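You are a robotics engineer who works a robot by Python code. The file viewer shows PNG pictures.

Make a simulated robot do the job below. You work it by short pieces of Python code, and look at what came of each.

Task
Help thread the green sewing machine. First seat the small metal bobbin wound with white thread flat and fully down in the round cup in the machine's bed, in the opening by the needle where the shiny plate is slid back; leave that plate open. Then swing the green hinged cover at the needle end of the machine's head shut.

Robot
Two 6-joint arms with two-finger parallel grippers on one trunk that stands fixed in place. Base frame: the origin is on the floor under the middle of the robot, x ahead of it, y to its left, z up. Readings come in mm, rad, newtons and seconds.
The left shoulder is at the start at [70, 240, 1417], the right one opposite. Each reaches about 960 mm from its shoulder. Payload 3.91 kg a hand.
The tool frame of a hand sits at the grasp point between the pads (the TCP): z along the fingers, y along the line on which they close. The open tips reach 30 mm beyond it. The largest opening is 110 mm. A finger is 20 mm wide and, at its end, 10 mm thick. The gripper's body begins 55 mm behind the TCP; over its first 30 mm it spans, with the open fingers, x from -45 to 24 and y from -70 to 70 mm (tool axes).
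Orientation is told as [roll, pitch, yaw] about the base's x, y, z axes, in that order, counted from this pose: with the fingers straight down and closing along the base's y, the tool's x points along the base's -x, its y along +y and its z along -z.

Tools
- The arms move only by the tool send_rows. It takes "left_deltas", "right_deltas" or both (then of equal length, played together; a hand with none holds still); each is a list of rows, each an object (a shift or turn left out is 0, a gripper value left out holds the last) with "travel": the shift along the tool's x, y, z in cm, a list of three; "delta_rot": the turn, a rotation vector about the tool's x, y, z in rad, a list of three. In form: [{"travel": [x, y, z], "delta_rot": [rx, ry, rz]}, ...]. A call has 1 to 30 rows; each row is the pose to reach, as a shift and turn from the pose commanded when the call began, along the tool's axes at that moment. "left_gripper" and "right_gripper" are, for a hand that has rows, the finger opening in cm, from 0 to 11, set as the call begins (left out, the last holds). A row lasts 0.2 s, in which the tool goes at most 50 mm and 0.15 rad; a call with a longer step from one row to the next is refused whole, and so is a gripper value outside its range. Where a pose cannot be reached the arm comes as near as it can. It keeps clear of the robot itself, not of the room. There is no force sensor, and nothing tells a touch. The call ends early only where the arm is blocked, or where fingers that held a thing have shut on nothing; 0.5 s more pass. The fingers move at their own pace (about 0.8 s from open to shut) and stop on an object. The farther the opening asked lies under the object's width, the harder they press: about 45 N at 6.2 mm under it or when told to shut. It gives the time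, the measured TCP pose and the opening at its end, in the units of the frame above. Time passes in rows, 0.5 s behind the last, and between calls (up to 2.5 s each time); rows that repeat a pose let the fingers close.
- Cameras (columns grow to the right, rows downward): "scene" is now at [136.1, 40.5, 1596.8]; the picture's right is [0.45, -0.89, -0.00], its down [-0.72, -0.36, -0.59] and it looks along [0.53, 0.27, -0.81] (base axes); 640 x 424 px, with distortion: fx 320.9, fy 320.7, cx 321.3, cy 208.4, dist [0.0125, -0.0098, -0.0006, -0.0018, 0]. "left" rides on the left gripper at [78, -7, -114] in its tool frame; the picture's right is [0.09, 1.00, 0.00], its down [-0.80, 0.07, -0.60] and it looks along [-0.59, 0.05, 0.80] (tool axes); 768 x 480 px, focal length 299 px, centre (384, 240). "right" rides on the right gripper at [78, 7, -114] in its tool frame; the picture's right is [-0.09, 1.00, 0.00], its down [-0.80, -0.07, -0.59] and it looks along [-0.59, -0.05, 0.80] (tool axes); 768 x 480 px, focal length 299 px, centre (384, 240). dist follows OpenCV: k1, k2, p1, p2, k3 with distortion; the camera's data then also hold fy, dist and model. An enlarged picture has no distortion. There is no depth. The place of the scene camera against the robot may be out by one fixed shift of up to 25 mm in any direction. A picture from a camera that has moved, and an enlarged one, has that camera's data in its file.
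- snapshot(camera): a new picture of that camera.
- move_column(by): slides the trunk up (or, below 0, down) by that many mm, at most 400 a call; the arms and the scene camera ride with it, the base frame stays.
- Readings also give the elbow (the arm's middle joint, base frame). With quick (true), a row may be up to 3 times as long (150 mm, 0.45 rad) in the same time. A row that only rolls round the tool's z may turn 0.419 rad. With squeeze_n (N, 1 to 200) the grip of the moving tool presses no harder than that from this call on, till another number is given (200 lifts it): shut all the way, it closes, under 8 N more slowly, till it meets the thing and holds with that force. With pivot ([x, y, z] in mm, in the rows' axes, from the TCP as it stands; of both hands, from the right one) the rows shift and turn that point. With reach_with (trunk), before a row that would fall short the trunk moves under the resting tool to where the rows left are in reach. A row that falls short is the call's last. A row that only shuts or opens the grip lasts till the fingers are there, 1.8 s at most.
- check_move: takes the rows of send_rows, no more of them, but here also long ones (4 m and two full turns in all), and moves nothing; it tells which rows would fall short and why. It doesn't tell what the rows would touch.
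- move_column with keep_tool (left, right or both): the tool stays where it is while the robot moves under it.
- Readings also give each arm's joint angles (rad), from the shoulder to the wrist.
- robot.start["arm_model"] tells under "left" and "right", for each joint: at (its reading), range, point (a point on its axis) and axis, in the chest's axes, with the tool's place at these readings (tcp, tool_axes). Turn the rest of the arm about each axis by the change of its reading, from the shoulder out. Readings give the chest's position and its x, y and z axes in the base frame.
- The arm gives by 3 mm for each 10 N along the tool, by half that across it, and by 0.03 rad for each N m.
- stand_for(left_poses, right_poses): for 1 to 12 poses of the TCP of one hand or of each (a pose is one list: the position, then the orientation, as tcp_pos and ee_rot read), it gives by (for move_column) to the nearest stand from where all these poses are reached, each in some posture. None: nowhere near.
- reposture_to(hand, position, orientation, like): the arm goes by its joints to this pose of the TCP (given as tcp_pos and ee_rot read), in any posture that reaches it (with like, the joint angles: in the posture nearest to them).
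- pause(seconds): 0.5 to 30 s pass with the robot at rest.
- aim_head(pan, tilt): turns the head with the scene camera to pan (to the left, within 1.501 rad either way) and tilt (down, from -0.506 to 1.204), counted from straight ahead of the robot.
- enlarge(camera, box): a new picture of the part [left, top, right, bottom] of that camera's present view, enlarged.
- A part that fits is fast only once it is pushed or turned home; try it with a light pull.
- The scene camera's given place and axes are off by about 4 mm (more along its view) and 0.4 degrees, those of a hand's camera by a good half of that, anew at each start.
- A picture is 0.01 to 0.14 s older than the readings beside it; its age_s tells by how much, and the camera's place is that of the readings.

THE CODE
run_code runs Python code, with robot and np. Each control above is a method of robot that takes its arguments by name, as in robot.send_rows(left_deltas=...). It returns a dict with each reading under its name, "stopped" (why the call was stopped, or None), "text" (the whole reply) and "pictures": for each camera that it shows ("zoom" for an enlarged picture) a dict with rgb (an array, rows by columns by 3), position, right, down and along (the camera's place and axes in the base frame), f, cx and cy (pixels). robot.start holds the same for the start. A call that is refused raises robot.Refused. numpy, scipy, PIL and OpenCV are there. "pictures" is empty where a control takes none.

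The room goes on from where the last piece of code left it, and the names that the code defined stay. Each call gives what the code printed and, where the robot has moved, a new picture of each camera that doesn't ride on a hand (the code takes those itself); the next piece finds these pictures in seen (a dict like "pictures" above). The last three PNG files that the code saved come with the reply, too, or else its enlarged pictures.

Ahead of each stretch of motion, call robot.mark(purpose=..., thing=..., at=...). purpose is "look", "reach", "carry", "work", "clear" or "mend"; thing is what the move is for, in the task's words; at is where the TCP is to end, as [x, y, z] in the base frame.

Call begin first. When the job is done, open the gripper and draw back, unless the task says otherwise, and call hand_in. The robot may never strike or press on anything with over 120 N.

Request:
begin()

```text
The code runs in /workdir/runs/start0.
clock: 0.0
left_tcp_pos: [725.1, 239.0, 1100.5]
left_ee_rot: [0.001, 0.002, 0.0]
left_width: 110.0
left_joint angles: [0.833, 0.0, 0.0, 1.19, 0.0, -2.019, 0.0]
left_elbow: [387.0, 241.4, 1154.4]
right_tcp_pos: [724.5, -239.0, 1101.9]
right_ee_rot: [0.0, 0.0, 0.0]
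right_width: 110.1
right_joint angles: [0.834, 0.0, 0.0, 1.19, 0.0, -2.021, 0.0]
right_elbow: [387.3, -242.6, 1154.7]
trunk travel left (down, up): [-912.0, 28.0]
chest position: [6.1, -0.2, 1416.5]
chest axes: [[1.0, 0.0, -0.0041], [0.0, 1.0, 0.0], [0.0041, 0.0, 1.0]]
head pan, tilt: [0.469, 0.934]
at 0 s; pictures: scene
```

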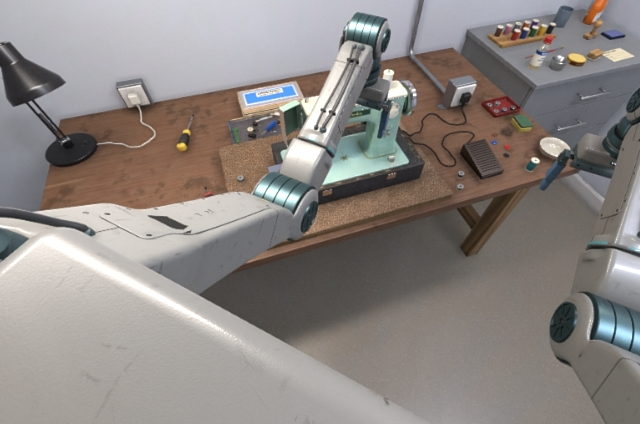

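```python
print(robot.start.keys())
print(robot.start['arm_model'])
from PIL import Image
def save(p,name): Image.fromarray(p['rgb']).save(name)
def info(p): print({k:v for k,v in p.items() if k!='rgb'})
info(robot.start['pictures']['scene'])
r=robot.snapshot(camera='left'); pl=r['pictures']['left']; save(pl,'l.png'); info(pl)
r=robot.snapshot(camera='right'); pr=r['pictures']['right']; save(pr,'r.png'); info(pr)
r=robot.enlarge(camera='scene',box=[200,60,440,220]); p=r['pictures']['zoom']; save(p,'z.png'); info(p); print(p['rgb'].shape)
```

```text
dict_keys(['stopped', 'text', 'clock', 'left_tcp_pos', 'left_ee_rot', 'left_width', 'left_joint angles', 'left_elbow', 'right_tcp_pos', 'right_ee_rot', 'right_width', 'right_joint angles', 'right_elbow', 'trunk travel left (down, up)', 'chest position', 'chest axes', 'head pan, tilt', 'pictures', 'arm_model'])
{'left': {'at': [0.8327, 0.00017, 0.0, 1.18997, 0.00017, -2.01952, 0.00017], 'range': [[-1.15192, 2.96706], [-0.40143, 2.56563], [0.0, 0.0], [0.03491, 2.51327], [-2.86234, 2.86234], [-2.00713, 2.00713], [-3.00197, 3.00197]], 'point': [[64.2, 165.8, 1.0], [64.2, 240.0, 1.0], [155.5, 240.0, -81.4], [382.0, 240.0, -258.8], [494.2, 240.1, -226.0], [714.0, 240.1, -118.2], [714.4, 240.1, -173.2]], 'axis': [[0.0, -1.0, 0.0], [0.6699, 0.0, 0.7425], [0.0, 0.0, 0.0], [0.0001, -1.0, -0.0001], [-0.8978, 0.0, -0.4404], [0.0001, -1.0, 0.0], [-0.0072, 0.0, 1.0]], 'slides': [False, False, False, False, False, False, False], 'tcp': [715.4, 240.1, -308.2], 'tool_axes': [[-1.0, -0.0003, -0.0072], [-0.0003, 1.0, 0.0], [0.0072, 0.0, -1.0]]}, 'right': {'at': [0.83462, 0.0, 0.0, 1.18962, 0.0, -2.02057, 0.0], 'range': [[-1.15192, 2.96706], [-0.40143, 2.56563], [0.0, 0.0], [0.03491, 2.51327], [-2.86234, 2.86234], [-2.00713, 2.00713], [-3.00197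, 3.00197]], 'point': [[64.2, -165.8, 1.0], [64.2, -240.0, 1.0], [155.7, -240.0, -81.2], [382.5, -240.0, -258.2], [494.7, -240.0, -225.2], [714.3, -240.0, -117.1], [714.7, -240.0, -172.1]], 'axis': [[0.0, -1.0, 0.0], [-0.6684, 0.0, -0.7438], [0.0, 0.0, 0.0], [0.0, -1.0, 0.0], [0.8971, 0.0, 0.4418], [-0.0001, -1.0, 0.0001], [0.0078, -0.0001, -1.0]], 'slides': [False, False, False, False, False, False, False], 'tcp': [715.8, -240.1, -307.1], 'tool_axes': [[-1.0, 0.0001, -0.0078], [0.0001, 1.0, -0.0001], [0.0078, -0.0001, -1.0]]}}
{'position': array([ 136.1,   40.5, 1596.8]), 'right': array([ 0.4532, -0.8914, -0.0018]), 'down': array([-0.7188, -0.3642, -0.5922]), 'along': array([ 0.5272,  0.2697, -0.8058]), 'f': 320.9, 'cx': 321.3, 'cy': 208.4, 'fy': 320.7, 'dist': array([ 0.0125, -0.0098, -0.0006, -0.0018,  0.    ]), 'model': 'radial', 'age_s': 0.035}
{'position': array([ 647.9,  233.5, 1214.9]), 'right': array([-9.000e-02,  9.959e-01, -7.000e-04]), 'down': array([0.8019, 0.0729, 0.593 ]), 'along': array([ 0.5906,  0.0528, -0.8052]), 'f': 298.8, 'cx': 384.0, 'cy': 240.0, 'age_s': 0.043}
{'position': array([ 647.8, -232.6, 1215.5]), 'right': array([8.730e-02, 9.962e-01, 5.000e-04]), 'down': array([ 0.8014, -0.0705,  0.594 ]), 'along': array([ 0.5918, -0.0514, -0.8045]), 'f': 298.8, 'cx': 384.0, 'cy': 240.0, 'age_s': 0.042}
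{'position': array([ 136.1,   40.5, 1596.8]), 'right': array([ 0.4532, -0.8914, -0.0018]), 'down': array([-0.7188, -0.3642, -0.5922]), 'along': array([ 0.5272,  0.2697, -0.8058]), 'f': 848.6, 'cx': 322.8, 'cy': 391.4, 'age_s': 0.035}
(422, 640, 3)
at 0 s; pictures: l.png, r.png, z.png
```

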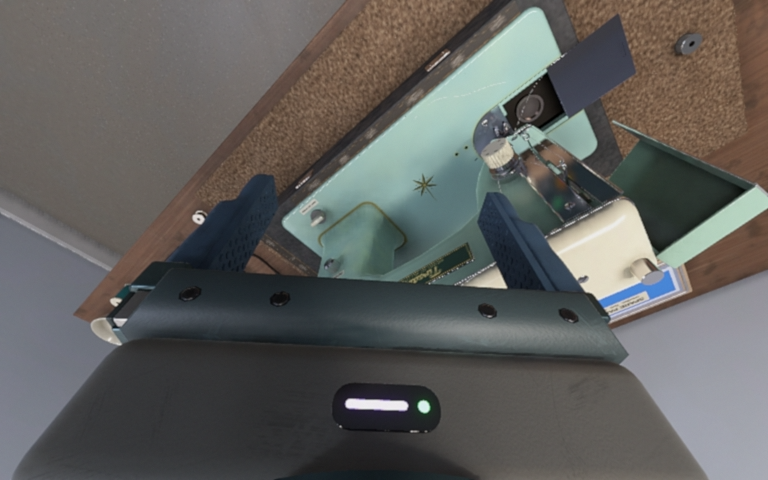

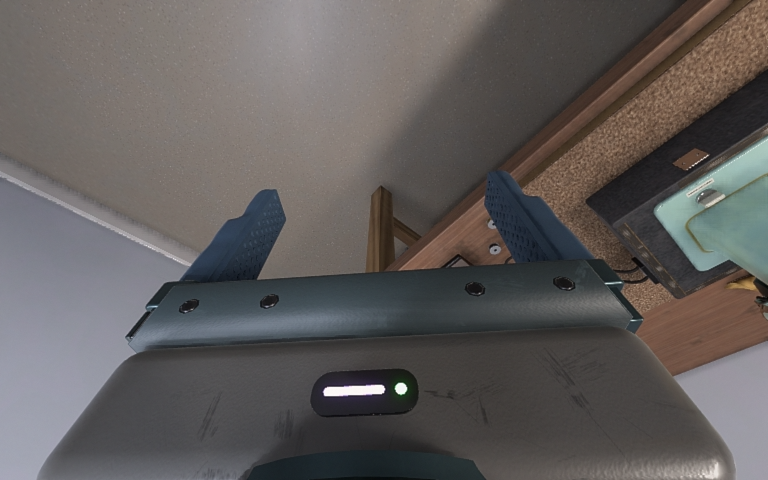

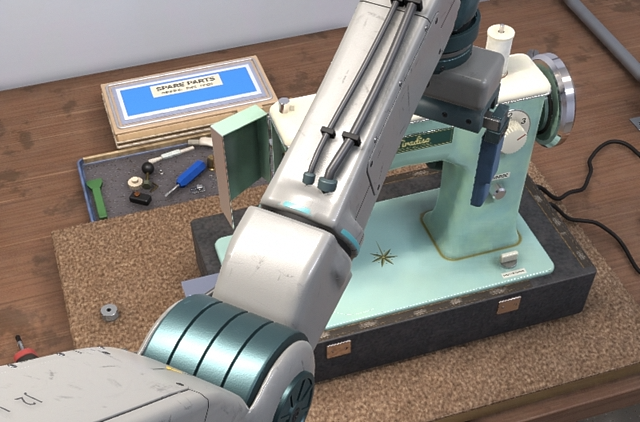

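```python
def zoom(cam,box,name):
    r=robot.enlarge(camera=cam,box=box); p=r['pictures']['zoom']; save(p,name); return p
z1=zoom('scene',[215,160,265,195],'z1.png')
z2=zoom('scene',[435,160,495,200],'z2.png')
z3=zoom('scene',[460,85,580,185],'z3.png')
```

```text
at 0 s; pictures: z1.png, z2.png, z3.png
```

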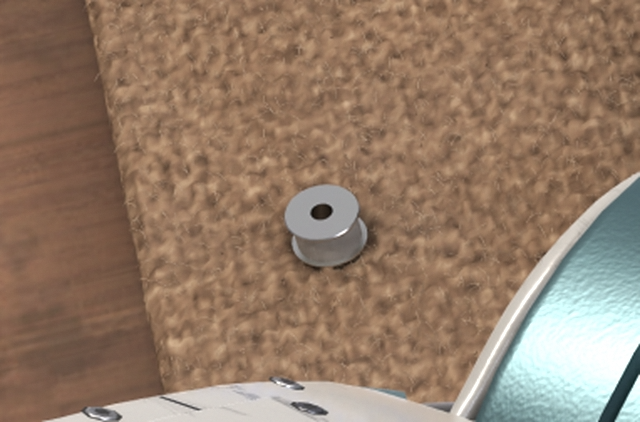

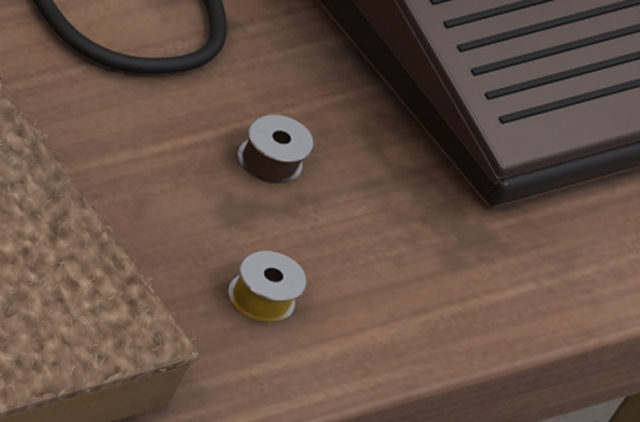

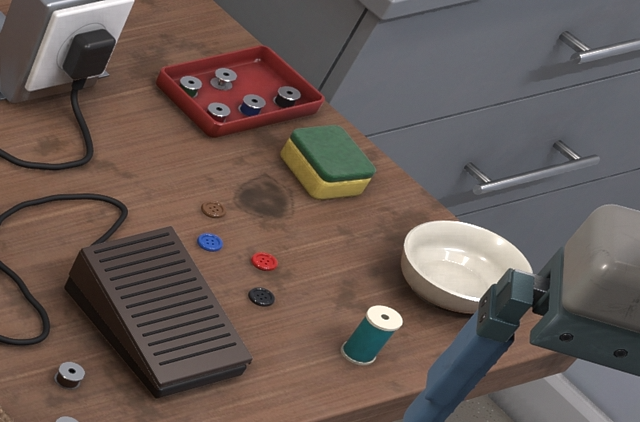

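```python
z4=zoom('left',[650,15,730,75],'z4.png')
z5=zoom('right',[455,205,535,265],'z5.png')
z6=zoom('left',[460,40,640,190],'z6.png')
```

```text
at 0 s; pictures: z4.png, z5.png, z6.png
```

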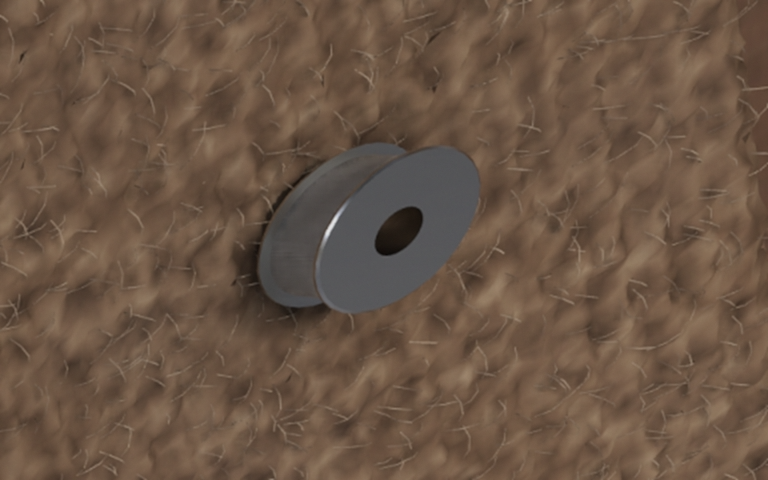

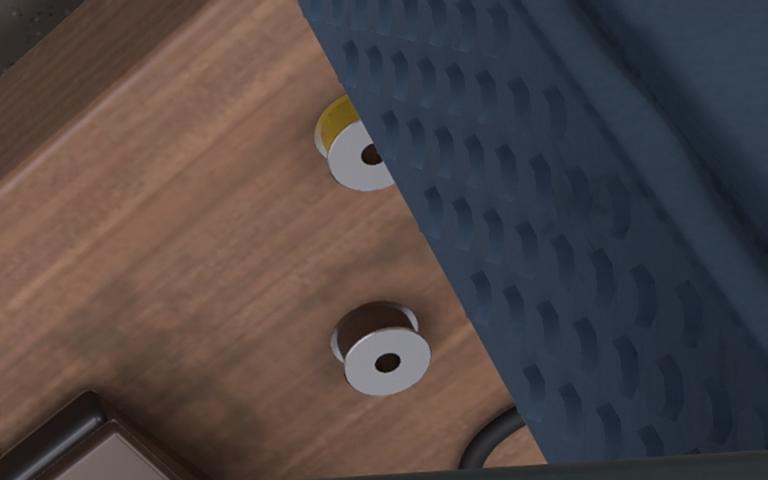

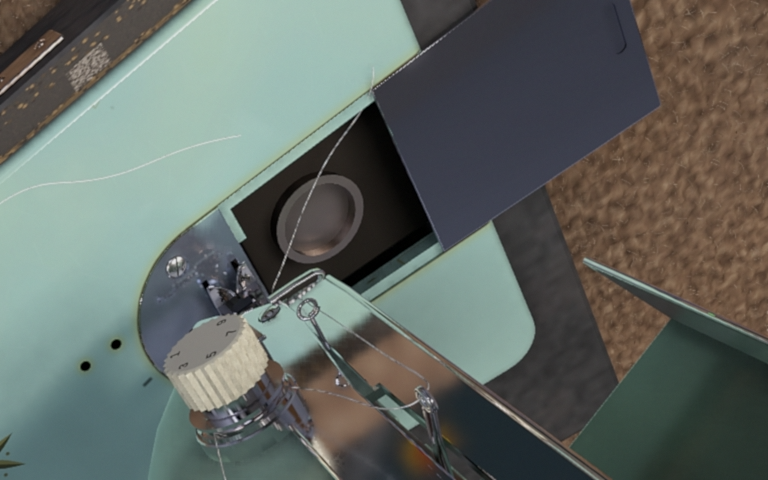

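```python
z7=zoom('scene',[478,90,524,122],'z7.png')
z8=zoom('scene',[222,100,300,152],'z8.png')
z9=zoom('left',[495,80,565,135],'z9.png')
```

```text
at 0 s; pictures: z7.png, z8.png, z9.png
```

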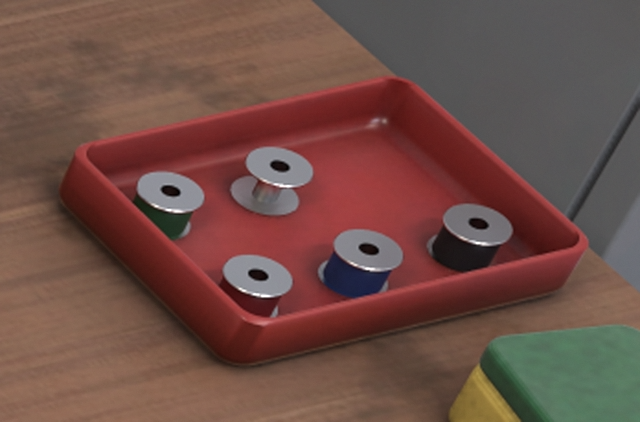

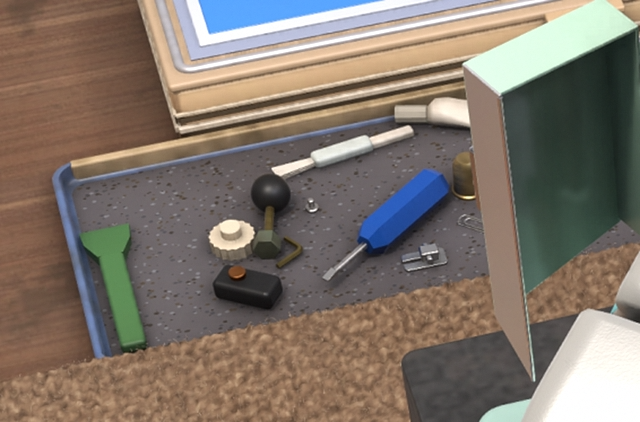

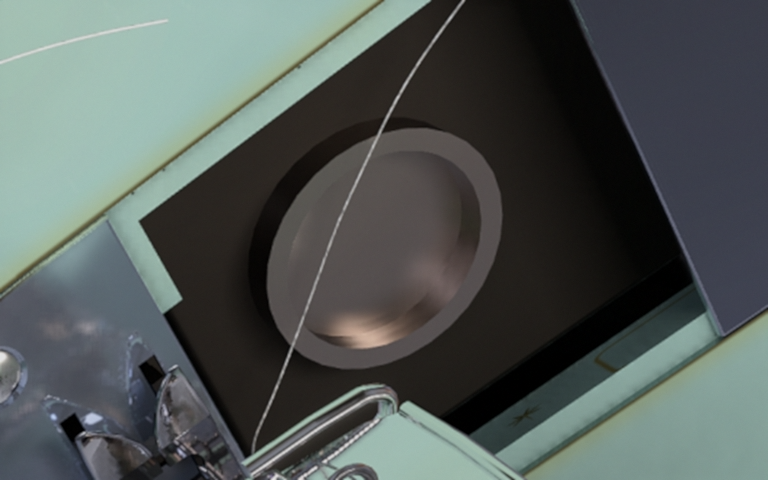

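```python
import cv2
from scipy.spatial.transform import Rotation as Rot
np.set_printoptions(precision=3,suppress=True)
def ray(p,u,v):
    if 'dist' in p and p['dist'] is not None:
        K=np.array([[p['f'],0,p['cx']],[0,p.get('fy',p['f']),p['cy']],[0,0,1]])
        x,y=cv2.undistortPoints(np.array([[[u,v]]],float),K,np.array(p['dist']))[0,0]
    else:
        x=(u-p['cx'])/p['f']; y=(v-p['cy'])/p['f']
    d=p['along']+x*p['right']+y*p['down']
    return np.array(p['position'],float),d/np.linalg.norm(d)
def tri(*obs):
    A=np.zeros((3,3));b=np.zeros(3);rs=[ray(*o) for o in obs]
    for o,d in rs:
        M=np.eye(3)-np.outer(d,d);A+=M;b+=M@o
    X=np.linalg.solve(A,b)
    return X,[round(float(np.linalg.norm(np.cross(X-o,d))),2) for o,d in rs]
def onz(p,u,v,z):
    o,d=ray(p,u,v); return o+d*(z-o[2])/d[2]
def proj(p,X):
    d=np.array(X,float)-p['position']; z=d@p['along']
    return np.array([p['cx']+p['f']*(d@p['right'])/z,p['cy']+p['f']*(d@p['down'])/z]).T
print('bobbin',tri((z1,322,211),(z4,399,231)))
print('brown',tri((z2,281,137),(z5,388,362)))
za=zoom('scene',[320,130,420,196],'za.png')
zb=zoom('left',[270,150,470,275],'zb.png')
zc=zoom('left',[590,105,768,275],'zc.png')
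```

```text
bobbin (array([639.158, 589.853, 810.537]), [5.75, 5.75])
brown (array([1023.978,  -49.094,  771.25 ]), [5.53, 5.53])
at 0 s; pictures: za.png, zb.png, zc.png
```

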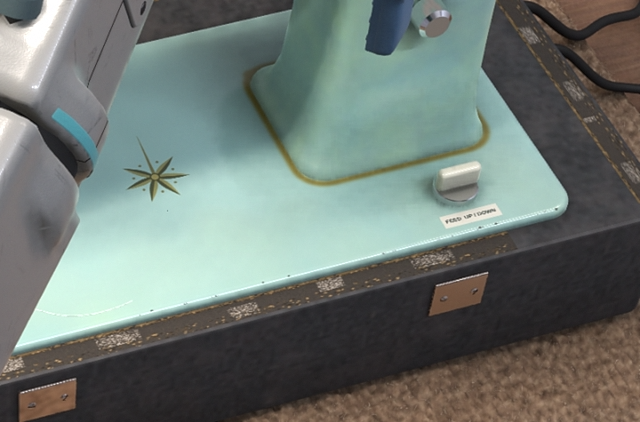

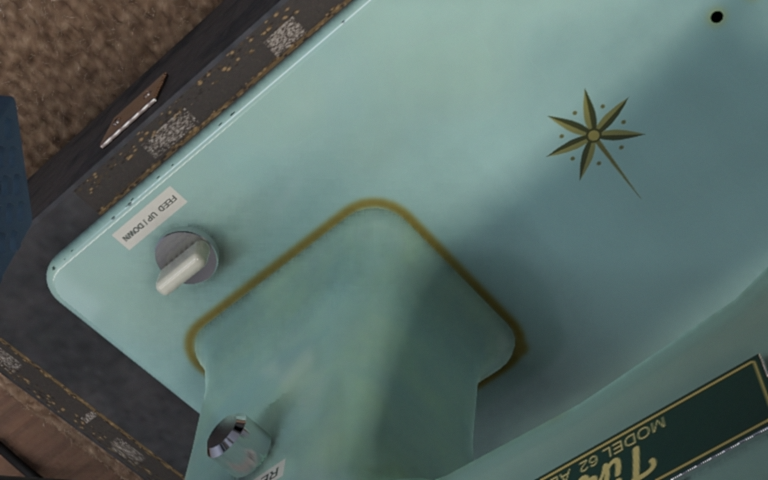

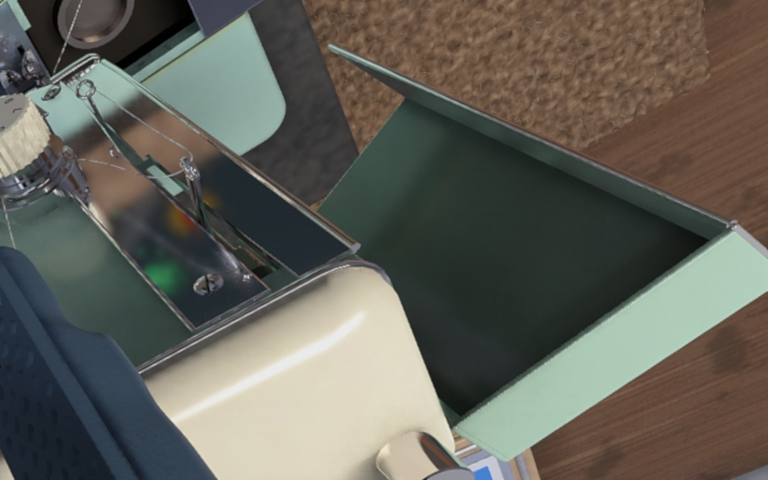

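```python
zd=zoom('right',[640,135,760,235],'zd.png')
ze=zoom('left',[275,165,355,240],'ze.png')
zf=zoom('scene',[375,146,425,186],'zf.png')
```

```text
at 0 s; pictures: zd.png, ze.png, zf.png
```

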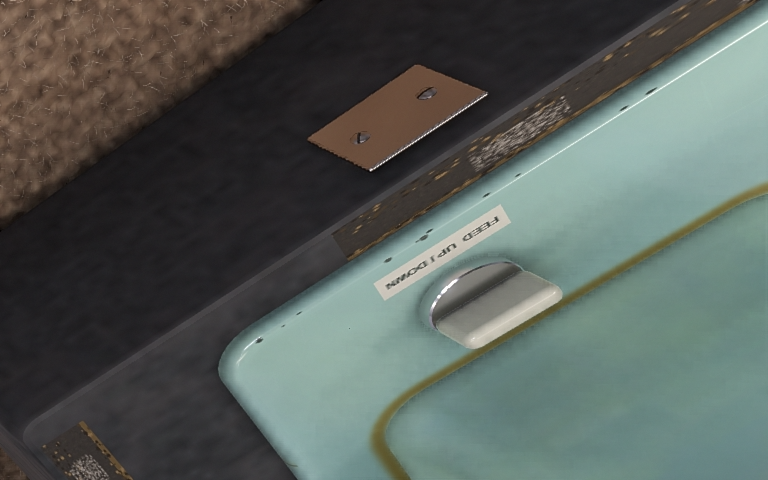

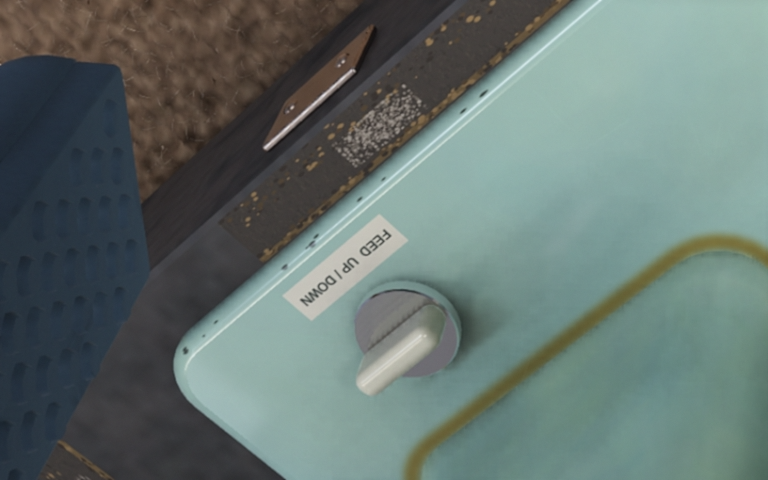

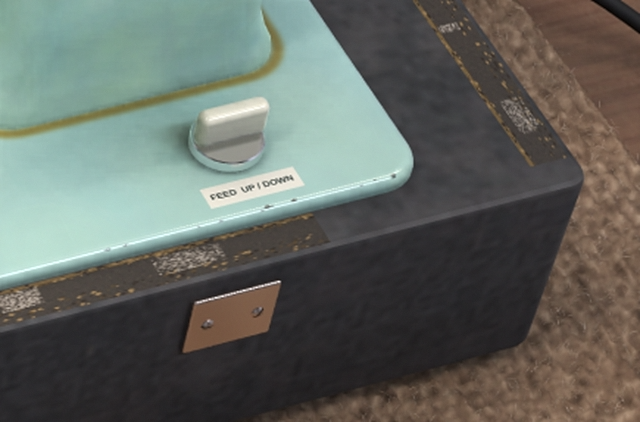

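```python
pts=[((200,190),(408,240),(511,223)),((293,166),(310,321),(384,301)),((304,185),(283,294),(374,283)),((210,209),(381,214),(501,205)),
((195,302),(354,70),(487,94)),((281,281),(265,149),(371,170)),((183,352),(374,26),(417,65))]
for s,l,r in pts:
    X,e=tri((ze,*l),(zd,*r)); o,d=ray(zf,*s); v=X-o; 
    print(X,e,'scene off',v-d*(v@d))
from scipy.optimize import least_squares
def shifted(p,s):
    q=dict(p); q['position']=p['position']+s; return q
def res(s):
    out=[]
    for sc,l,r in pts[::3]:
        out+=tri2((shifted(zf,s),*sc),(ze,*l),(zd,*r))
    out+=tri2((shifted(z1,s),322,211),(z4,399,231))
    out+=tri2((shifted(z2,s),281,137),(z5,388,362))
    out+=tri2((shifted(za,s),155,177),(zb,594,135))
    return np.r_[out,s/15]
def tri2(*obs):
    X,_=tri(*obs); out=[]
    for ob in obs:
        o,d=ray(*ob); out+=list(np.cross(X-o,d))
    return out
sol=least_squares(res,np.zeros(3)); S=sol.x; print(S,sol.cost)
print('bobbin',tri((shifted(z1,S),322,211),(z4,399,231)))
print('brown',tri((shifted(z2,S),281,137),(z5,388,362)))
print('star',tri((shifted(za,S),155,177),(zb,594,135)))
print('cover top corner',tri((shifted(z8,S),503,95),(zc,734,226)), tri((shifted(z8,S),534,378),(zc,331,46)))
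```

```text
[846.775 165.591 871.265] [0.21, 0.21] scene off [-5.584 -6.819 -6.816]
[867.973 144.347 871.347] [0.31, 0.31] scene off [-5.734 -6.98  -6.963]
[862.107 139.116 871.075] [0.23, 0.23] scene off [-5.901 -6.84  -7.013]
[841.328 160.344 871.09 ] [0.22, 0.22] scene off [-5.469 -6.921 -6.625]
[815.994 153.856 858.597] [0.37, 0.37] scene off [-5.959 -6.844 -6.712]
[835.043 134.741 858.707] [0.45, 0.45] scene off [-5.97  -6.447 -6.641]
[815.882 153.781 837.26 ] [0.27, 0.27] scene off [-5.919 -6.816 -6.476]
[-3.412 -6.491 -9.159] 0.578176070980666
bobbin (array([638.079, 589.075, 802.91 ]), [0.09, 0.09])
brown (array([1015.889,  -53.062,  773.2  ]), [0.25, 0.25])
star (array([810.246, 299.389, 870.69 ]), [0.01, 0.01])
cover top corner (array([ 698.818,  430.613, 1073.505]), [0.33, 0.33]) (array([698.806, 431.169, 953.769]), [0.08, 0.08])
at 0 s; pictures: none, as the robot has not moved
```

```python
ZB=871.0
a=onz(z6,218,207,ZB); b=onz(z6,372,91,ZB); c=onz(z6,443,251,ZB); d=onz(z6,372,301,ZB); e=onz(z6,660,103,ZB)
print(a,b,c,d,e)
print(np.degrees(np.arctan2(*(a-b)[1::-1])),np.degrees(np.arctan2(*(c-e)[1::-1])),np.degrees(np.arctan2(*(c-b)[1::-1])))
f1=onz(ze,230,324,ZB); f2=onz(z6,200,17,ZB); print(f1,f2,np.degrees(np.arctan2(*(f1-f2)[1::-1])))
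ang=np.radians(-45)
U=np.array([np.cos(ang),np.sin(ang),0]); W=np.array([-np.sin(ang),np.cos(ang),0]); Z=np.array([0,0,1.])
O=np.array([a[0],a[1],0])
def M(X): X=np.array(X)-O; return np.array([X@U,X@W,X[2]])
def B(m): return O+m[0]*U+m[1]*W+m[2]*Z
for n,X in zip('abcde',[a,b,c,d,e]): print(n,M(X))
def circ(p,uv,z):
    P=np.array([onz(p,u,v,z) for u,v in uv])[:,:2]
    A=np.c_[2*P,np.ones(len(P))]; s=np.linalg.lstsq(A,(P**2).sum(1),rcond=None)[0]
    r=np.sqrt(s[2]+s[0]**2+s[1]**2); return np.array([s[0],s[1],z]),r,np.std(np.linalg.norm(P-s[:2],axis=1))
cup_out=[(420,128),(480,152),(502,215),(475,290),(410,350),(340,369),(285,340),(267,275),(295,200),(350,148)]
cup_in=[(415,151),(465,172),(482,220),(455,285),(400,333),(345,348),(302,322),(288,270),(312,210),(360,166)]
for z in (871,866,861,856,851):
    C,r,s=circ(z9,cup_out,z); C2,r2,s2=circ(z9,cup_in,z); print(z,M(C),r,s,M(C2),r2,s2)
print(circ(z4,[(440,147),(475,165),(478,205),(440,268),(385,306),(345,313),(318,285),(325,240),(370,178)],802.9))
print('cover',M([698.8,430.6,1073.5]))
print('bobbin',M([638.1,589.1,802.9]))
zg=zoom('scene',[255,85,335,175],'zg.png')
zh=zoom('left',[465,95,665,255],'zh.png')
zi=zoom('left',[560,160,768,320],'zi.png')
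```

```text
[709.716 361.639 871.   ] [672.286 399.062 871.   ] [716.483 443.049 871.   ] [735.04 425.71 871.  ] [667.294 490.977 871.   ]
-44.994429480363316 -44.256063778982714 44.86339490564992
[870.841 127.367 871.   ] [658.113 339.381 871.   ] -44.903628755941654
a [  0.   0. 871.]
b [-52.929  -0.005 871.   ]
c [-52.781  62.35  871.   ]
d [-27.399  63.212 871.   ]
e [-121.453   61.459  871.   ]
871 [-24.423  25.647 871.   ] 13.888647348073548 0.1861214929145912 [-24.494  25.639 871.   ] 11.31744737164881 0.27253624265266213
866 [-25.459  27.973 866.   ] 14.090575922475285 0.18882753381183567 [-25.532  27.965 866.   ] 11.481992986233413 0.2764986771197819
861 [-26.496  30.299 861.   ] 14.292504496895244 0.19153357470912663 [-26.57  30.29 861.  ] 11.646538600824082 0.2804611115868955
856 [-27.533  32.625 856.   ] 14.494433071291503 0.19423961560641304 [-27.608  32.616 856.   ] 11.811084215455057 0.2844235460539975
851 [-28.57  34.95 851.  ] 14.696361645712566 0.19694565650367515 [-28.646  34.942 851.   ] 11.975629830025042 0.28838598052125564
(array([638.103, 588.789, 802.9  ]), np.float64(10.018873566426517), np.float64(0.08575333669055783))
cover [ -56.482   41.044 1073.5  ]
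bobbin [-211.48   110.199  802.9  ]
at 0 s; pictures: zg.png, zh.png, zi.png
```

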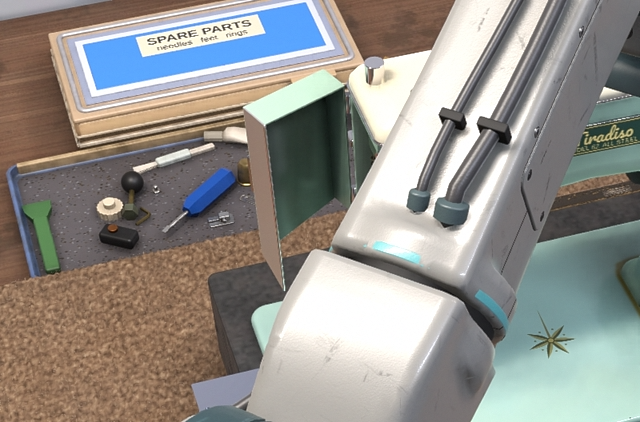

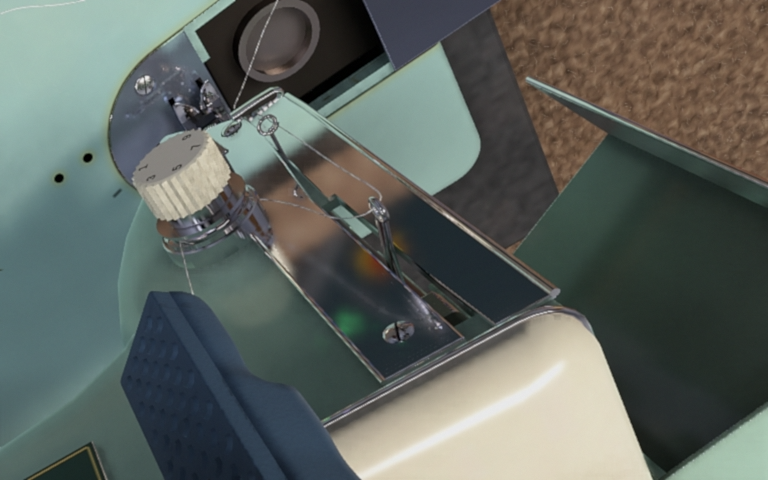

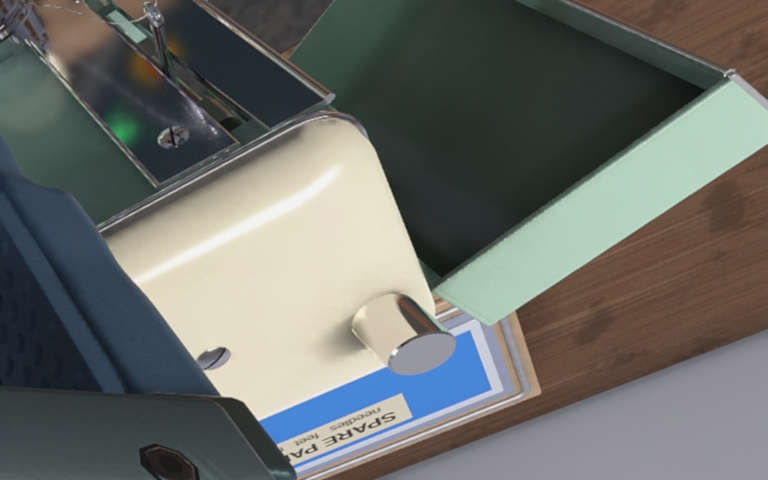

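```python
z8s=shifted(z8,S); zgs=shifted(zg,S)
ZT=1073.5
for n,(p,u,v) in dict(inner_hinge=(zc,453,428),outer_hinge=(zc,507,461),inner_free=(zc,734,226),outer_free=(z8s,464,64),ih2=(zgs,344,86),oh2=(zgs,324,70),if2=(zgs,266,123),of2=(zgs,244,106),headcorner=(zc,358,247),head2=(zc,140,375)).items():
    print(n,M(onz(p,u,v,ZT)))
print('knob',M(tri((zgs,374,62),(zi,422,354))[0]),tri((zgs,374,62),(zi,422,354))[1])
print('cover bottom inner',M(tri((z8s,524,298),(zc,404,97))[0]), M(onz(zc,404,97,953.8)), M(onz(zc,318,210,953.8)))
for z in (960,953.8,945,940):
    print(z,'head bottom corner',M(onz(zh,283,92,z)))
for z in (990,980,970,960):
    print(z,'tension knob',M(onz(zh,168,160,z)))
print('needle?',M(onz(z9,200,440,875)))
for m in ([-27,31,859],[-211,110,803],[0,0,871]): print(B(m))
zj=zoom('scene',[520,80,640,200],'zj.png')
zk=zoom('left',[440,170,660,340],'zk.png')
zl=zoom('scene',[345,60,405,145],'zl.png')
```

```text
inner_hinge [  -6.383   62.036 1073.5  ]
outer_hinge [ -13.495   80.396 1073.5  ]
inner_free [ -56.692   41.603 1073.5  ]
outer_free [ -64.466   59.64  1073.5  ]
ih2 [  -7.042   60.983 1073.5  ]
oh2 [ -13.723   78.659 1073.5  ]
if2 [ -56.341   42.573 1073.5  ]
of2 [ -64.203   60.858 1073.5  ]
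headcorner [  -2.647    2.116 1073.5  ]
head2 [  40.134    4.79  1073.5  ]
knob [   6.977   46.55  1095.611] [0.2, 0.2]
cover bottom inner [-56.006  47.565 984.702] [-69.663  71.697 953.8  ] [-38.132  94.334 953.8  ]
960 head bottom corner [ -1.403  -2.454 960.   ]
953.8 head bottom corner [ -2.578   0.754 953.8  ]
945 head bottom corner [ -4.245   5.306 945.   ]
940 head bottom corner [ -5.193   7.893 940.   ]
990 tension knob [ 33.684 -20.692 990.   ]
980 tension knob [ 33.096 -15.64  980.   ]
970 tension knob [ 32.508 -10.588 970.   ]
960 tension knob [ 31.921  -5.535 960.   ]
needle? [  3.754  30.444 875.   ]
[712.545 402.651 859.   ]
[638.299 588.62  803.   ]
[709.716 361.639 871.   ]
at 0 s; pictures: zj.png, zk.png, zl.png
```

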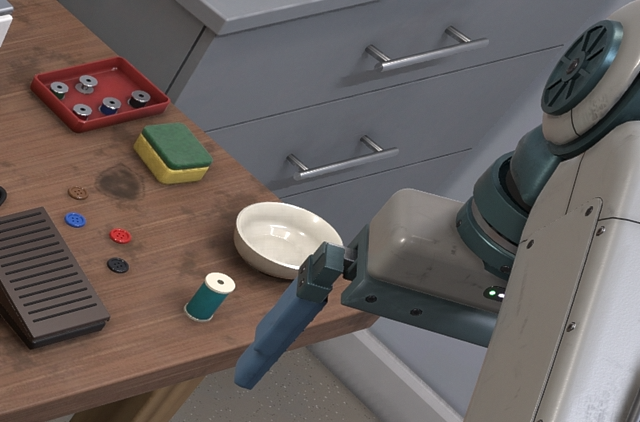

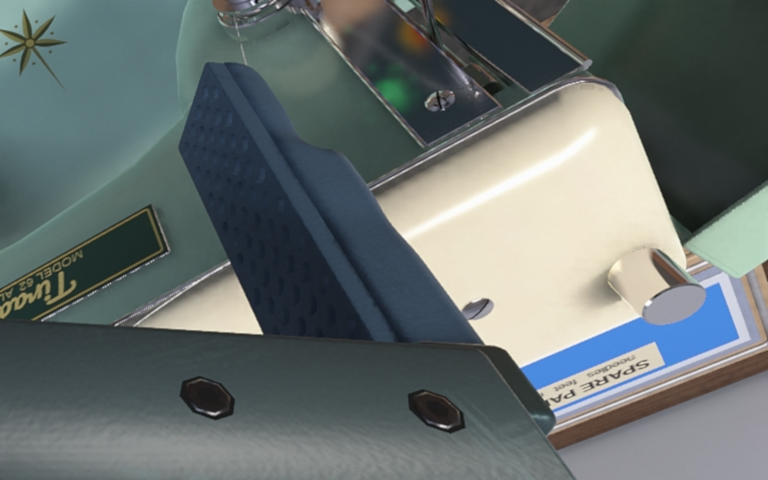

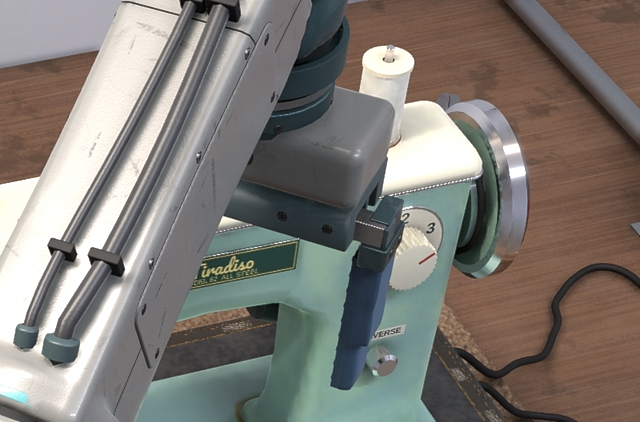

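```python
R0=np.diag([-1.,1,-1])
def Rof(e): return Rot.from_euler('xyz',e).as_matrix()@R0
def Eof(R): return Rot.from_matrix(R@R0.T).as_euler('xyz')
st=robot.start
PL=np.array(st['left_tcp_pos']); RL=Rof(st['left_ee_rot'])
def intool(p,u,v,P,R,y):
    o,d=ray(p,u,v); o=R.T@(o-P); d=R.T@d; return o+d*(y-o[1])/d[1]
print(RL.T@(pl['position']-PL))
for uv in [(207,63),(179,148),(262,333),(365,340),(225,64)]:
    print(uv,intool(zk,*uv,PL,RL,55))
for uv in [(247,67),(300,143),(338,152),(480,345)]:
    o,d=ray(zk,*uv); o=RL.T@(o-PL); d=RL.T@d; print(uv,o+d*(9-o[0])/d[0])
# cup depth
def overlay(p,curves,name,scale=1):
    im=np.ascontiguousarray(p['rgb'].copy())
    if scale!=1: im=cv2.resize(im,None,fx=scale,fy=scale,interpolation=cv2.INTER_CUBIC)
    for pts,col in curves:
        for q in proj(p,np.array(pts)).reshape(-1,2):
            if abs(q).max()<5000: cv2.circle(im,(int(round(q[0]*scale)),int(round(q[1]*scale))),1,col,-1)
    Image.fromarray(im).save(name)
def ring(C,r,n=48): 
    t=np.linspace(0,2*np.pi,n,endpoint=False); return np.array(C)+r*np.c_[np.cos(t),np.sin(t),0*t]
C,ro,_=circ(z9,cup_out,859); _,ri,_=circ(z9,cup_in,859); print(C,ro,ri)
p=dict(z9); p['rgb']=(255*(z9['rgb']/255.)**0.6).astype(np.uint8)
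overlay(p,[(ring(C,ro),(255,0,0)),(ring(C,ri),(255,0,0)),(ring(C-6*Z,ri),(0,255,0)),(ring(C-6*Z,ro),(0,255,255))],'o1.png')
Cb=np.array([638.1,588.8,802.9])
overlay(z4,[(ring(Cb,10.05),(255,0,0)),(ring(Cb-11*Z,10.05),(0,255,0))],'o2.png')
overlay(shifted(z1,S),[(ring(Cb,10.05),(255,0,0)),(ring(Cb-11*Z,10.05),(0,255,0))],'o3.png')
```

```text
[  77.429   -5.386 -114.251]
(207, 63) [ 9.397 55.    26.98 ]
(179, 148) [-9.538 55.    26.984]
(262, 333) [ -9.846  55.    -23.699]
(365, 340) [  8.511  55.    -42.765]
(225, 64) [13.117 55.    19.458]
(247, 67) [ 9.    62.938 27.527]
(300, 143) [ 9.    63.323  1.327]
(338, 152) [ 9.    68.911 -0.553]
(480, 345) [  9.     69.114 -42.81 ]
[712.77 402.75 859.  ] 14.37327592666577 11.712356846686093
at 0 s; pictures: o1.png, o2.png, o3.png
```

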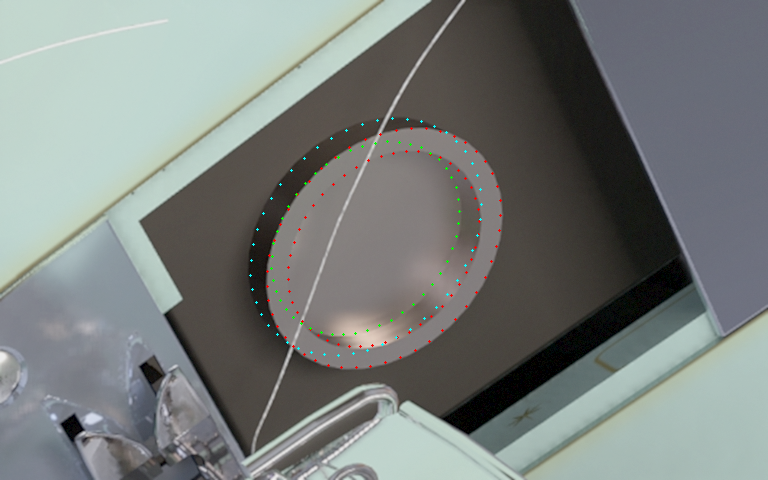

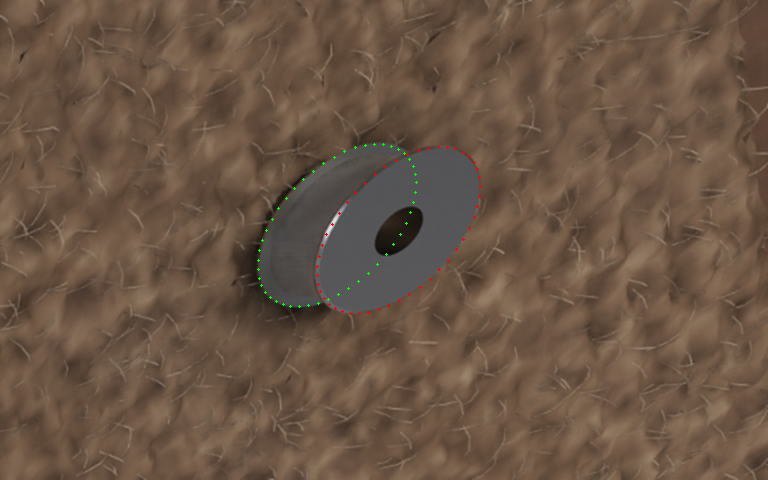

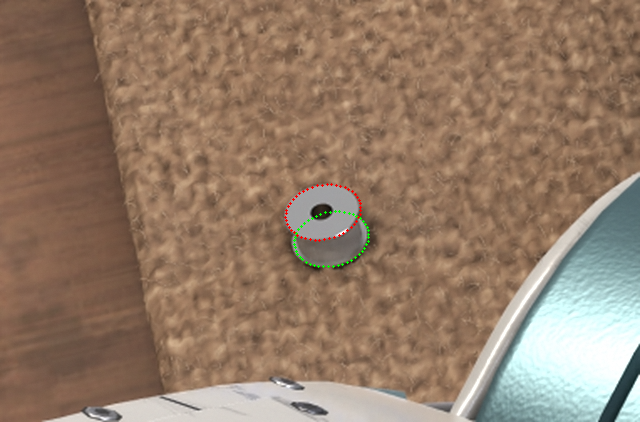

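```python
AM=st['arm_model']['left']
def fk(q,chest=None,full=False):
    cp=np.array(st['chest position']) if chest is None else np.array(chest)
    CA=np.array(st['chest axes']).T
    R=np.eye(3); t=np.zeros(3); pts=[]
    for i in range(7):
        ax=np.array(AM['axis'][i]); p=np.array(AM['point'][i])
        pts.append(cp+CA@(R@p+t))
        Ri=Rot.from_rotvec(ax*(q[i]-AM['at'][i])).as_matrix()
        t=R@(p-Ri@p)+t; R=R@Ri
    P=cp+CA@(R@np.array(AM['tcp'])+t); Rt=CA@R@np.array(AM['tool_axes']).T
    return (P,Rt,pts) if full else (P,Rt)
print(fk(AM['at']))
rng=np.array(AM['range'])
def ik(P,R,q0,chest=None):
    idx=[0,1,3,4,5,6]
    def f(x):
        q=np.zeros(7); q[idx]=x; p,r=fk(q,chest)
        return np.r_[p-P,200*Rot.from_matrix(r@R.T).as_rotvec()]
    s=least_squares(f,np.array(q0)[idx]); q=np.zeros(7); q[idx]=s.x; return q,np.abs(s.fun).max()
def Rlean(az,th,camtop=True):
    az=np.radians(az); th=np.radians(th)
    h=np.array([np.cos(az),np.sin(az),0]); z=h*np.sin(th)-Z*np.cos(th); x=h*np.cos(th)+Z*np.sin(th)
    if not camtop: x=-x
    return np.c_[x,np.cross(Z*0+z,x),z]
for nm,T in (('bobbin',Cb),('cup',C)):
  for az in (-10,0,8,20,35,50):
    R=Rlean(az,45); P=T-R[:,2]*28
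    q,e=ik(P,R,[0.5,0.3,0,1.0,0,-0.7,2.9]); print(nm,az,q,round(e,2),fk(q,full=True)[2][3])
zm=zoom('left',[140,160,320,290],'zm.png')
zn=zoom('scene',[290,5,420,145],'zn.png')
zo=zoom('scene',[530,70,640,200],'zo.png')
```

```text
(array([ 720.236,  239.9  , 1105.367]), array([[-1.   , -0.   ,  0.003],
       [-0.   ,  1.   ,  0.   ],
       [-0.003,  0.   , -1.   ]]))
bobbin -10 [ 0.296  0.59   0.     0.798  1.317 -0.657  2.088] 0.0 [ 188.729  467.795 1097.099]
bobbin 0 [ 0.243  0.569  0.     0.904  1.077 -0.551  2.453] 0.0 [ 172.955  460.481 1086.695]
bobbin 8 [ 0.22   0.545  0.     0.965  0.814 -0.507  2.793] 0.0 [ 166.413  452.444 1079.538]
bobbin 20 [ 0.212  0.503  0.     1.021  0.39  -0.519  3.307] 0.0 [ 165.487  437.27  1070.191]
bobbin 35 [ 0.239  0.441  0.     1.038 -0.025 -0.631  3.807] 0.0 [ 177.609  414.84  1061.791]
bobbin 50 [ 0.302  0.38   0.     0.994 -0.291 -0.785  4.151] 0.0 [ 202.495  391.706 1059.542]
cup -10 [ 0.309  0.341  0.     1.176  0.635 -0.768  2.698] 0.0 [ 206.762  376.978 1055.219]
cup 0 [ 0.292  0.3    0.     1.221  0.392 -0.747  2.992] 0.0 [ 202.222  360.736 1047.822]
cup 8 [ 0.29   0.262  0.     1.24   0.194 -0.756  3.222] 0.0 [ 202.596  346.018 1043.456]
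cup 20 [ 0.304  0.203  0.     1.241 -0.084 -0.805  3.54 ] 0.0 [ 209.433  322.562 1040.024]
cup 35 [ 0.348  0.133  0.     1.194 -0.373 -0.907  3.884] 0.0 [ 227.682  294.216 1042.048]
cup 50 [ 0.421  0.076  0.     1.095 -0.588 -1.036  4.182] 0.0 [ 255.535  270.778 1052.236]
at 0 s; pictures: zm.png, zn.png, zo.png
```

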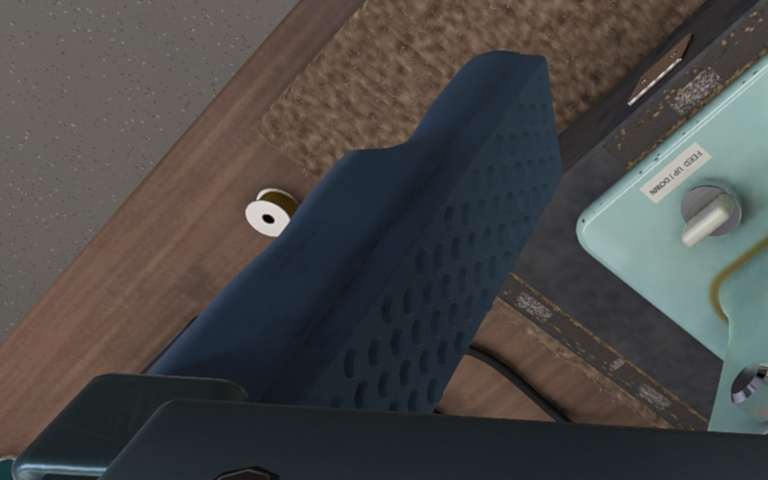

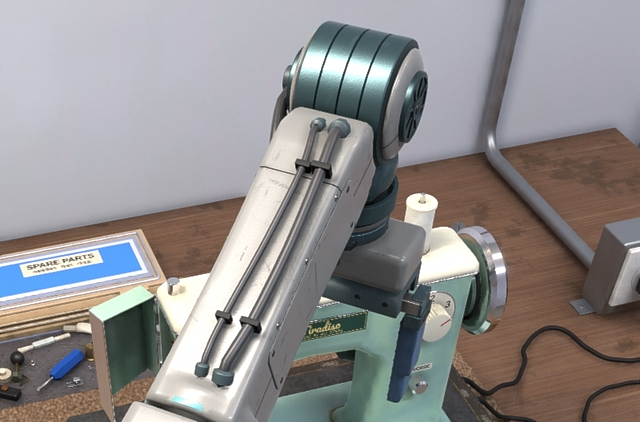

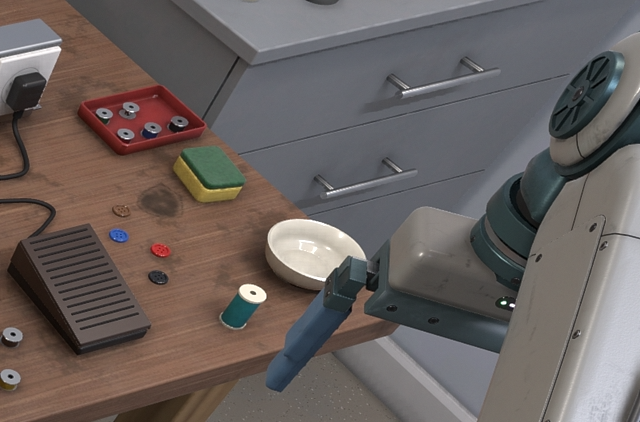

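```python
for uv in [(546,56),(563,172),(433,412),(297,402)]:
    print(uv,intool(zm,*uv,PL,RL,-55))
def boxedges(lo,hi,step=3):
    pts=[]
    for ax in range(3):
        o=[i for i in range(3) if i!=ax]
        for a in (lo[o[0]],hi[o[0]]):
            for b in (lo[o[1]],hi[o[1]]):
                for t in np.linspace(lo[ax],hi[ax],max(2,int((hi[ax]-lo[ax])/step))):
                    p=np.zeros(3);p[ax]=t;p[o[0]]=a;p[o[1]]=b;pts.append(p)
    return np.array(pts)
PR=np.array(st['right_tcp_pos']); RR=Rof(st['right_ee_rot'])
def gr(P,R):
    return [(P+boxedges([-45,-70,-85],[24,70,-55])@R.T,(255,0,0)),(P+boxedges([-10,55,-40],[10,65,30])@R.T,(0,255,0)),(P+boxedges([-10,-65,-40],[10,-55,30])@R.T,(0,255,0)),(P+boxedges([76,-2,-116],[80,2,-112])@R.T,(255,255,0))]
overlay(shifted(zo,S),gr(PR,RR),'o1.png',2)
overlay(shifted(zl,S),gr(PL,RL),'o2.png',2)
overlay(pl,gr(PL,RL)[:3],'o3.png',2)
```

```text
(546, 56) [  9.744 -55.     25.492]
(563, 172) [ -8.669 -55.     25.896]
(433, 412) [ -9.747 -55.    -24.517]
(297, 402) [ 10.095 -55.    -44.828]
at 0 s; pictures: o1.png, o2.png, o3.png
```

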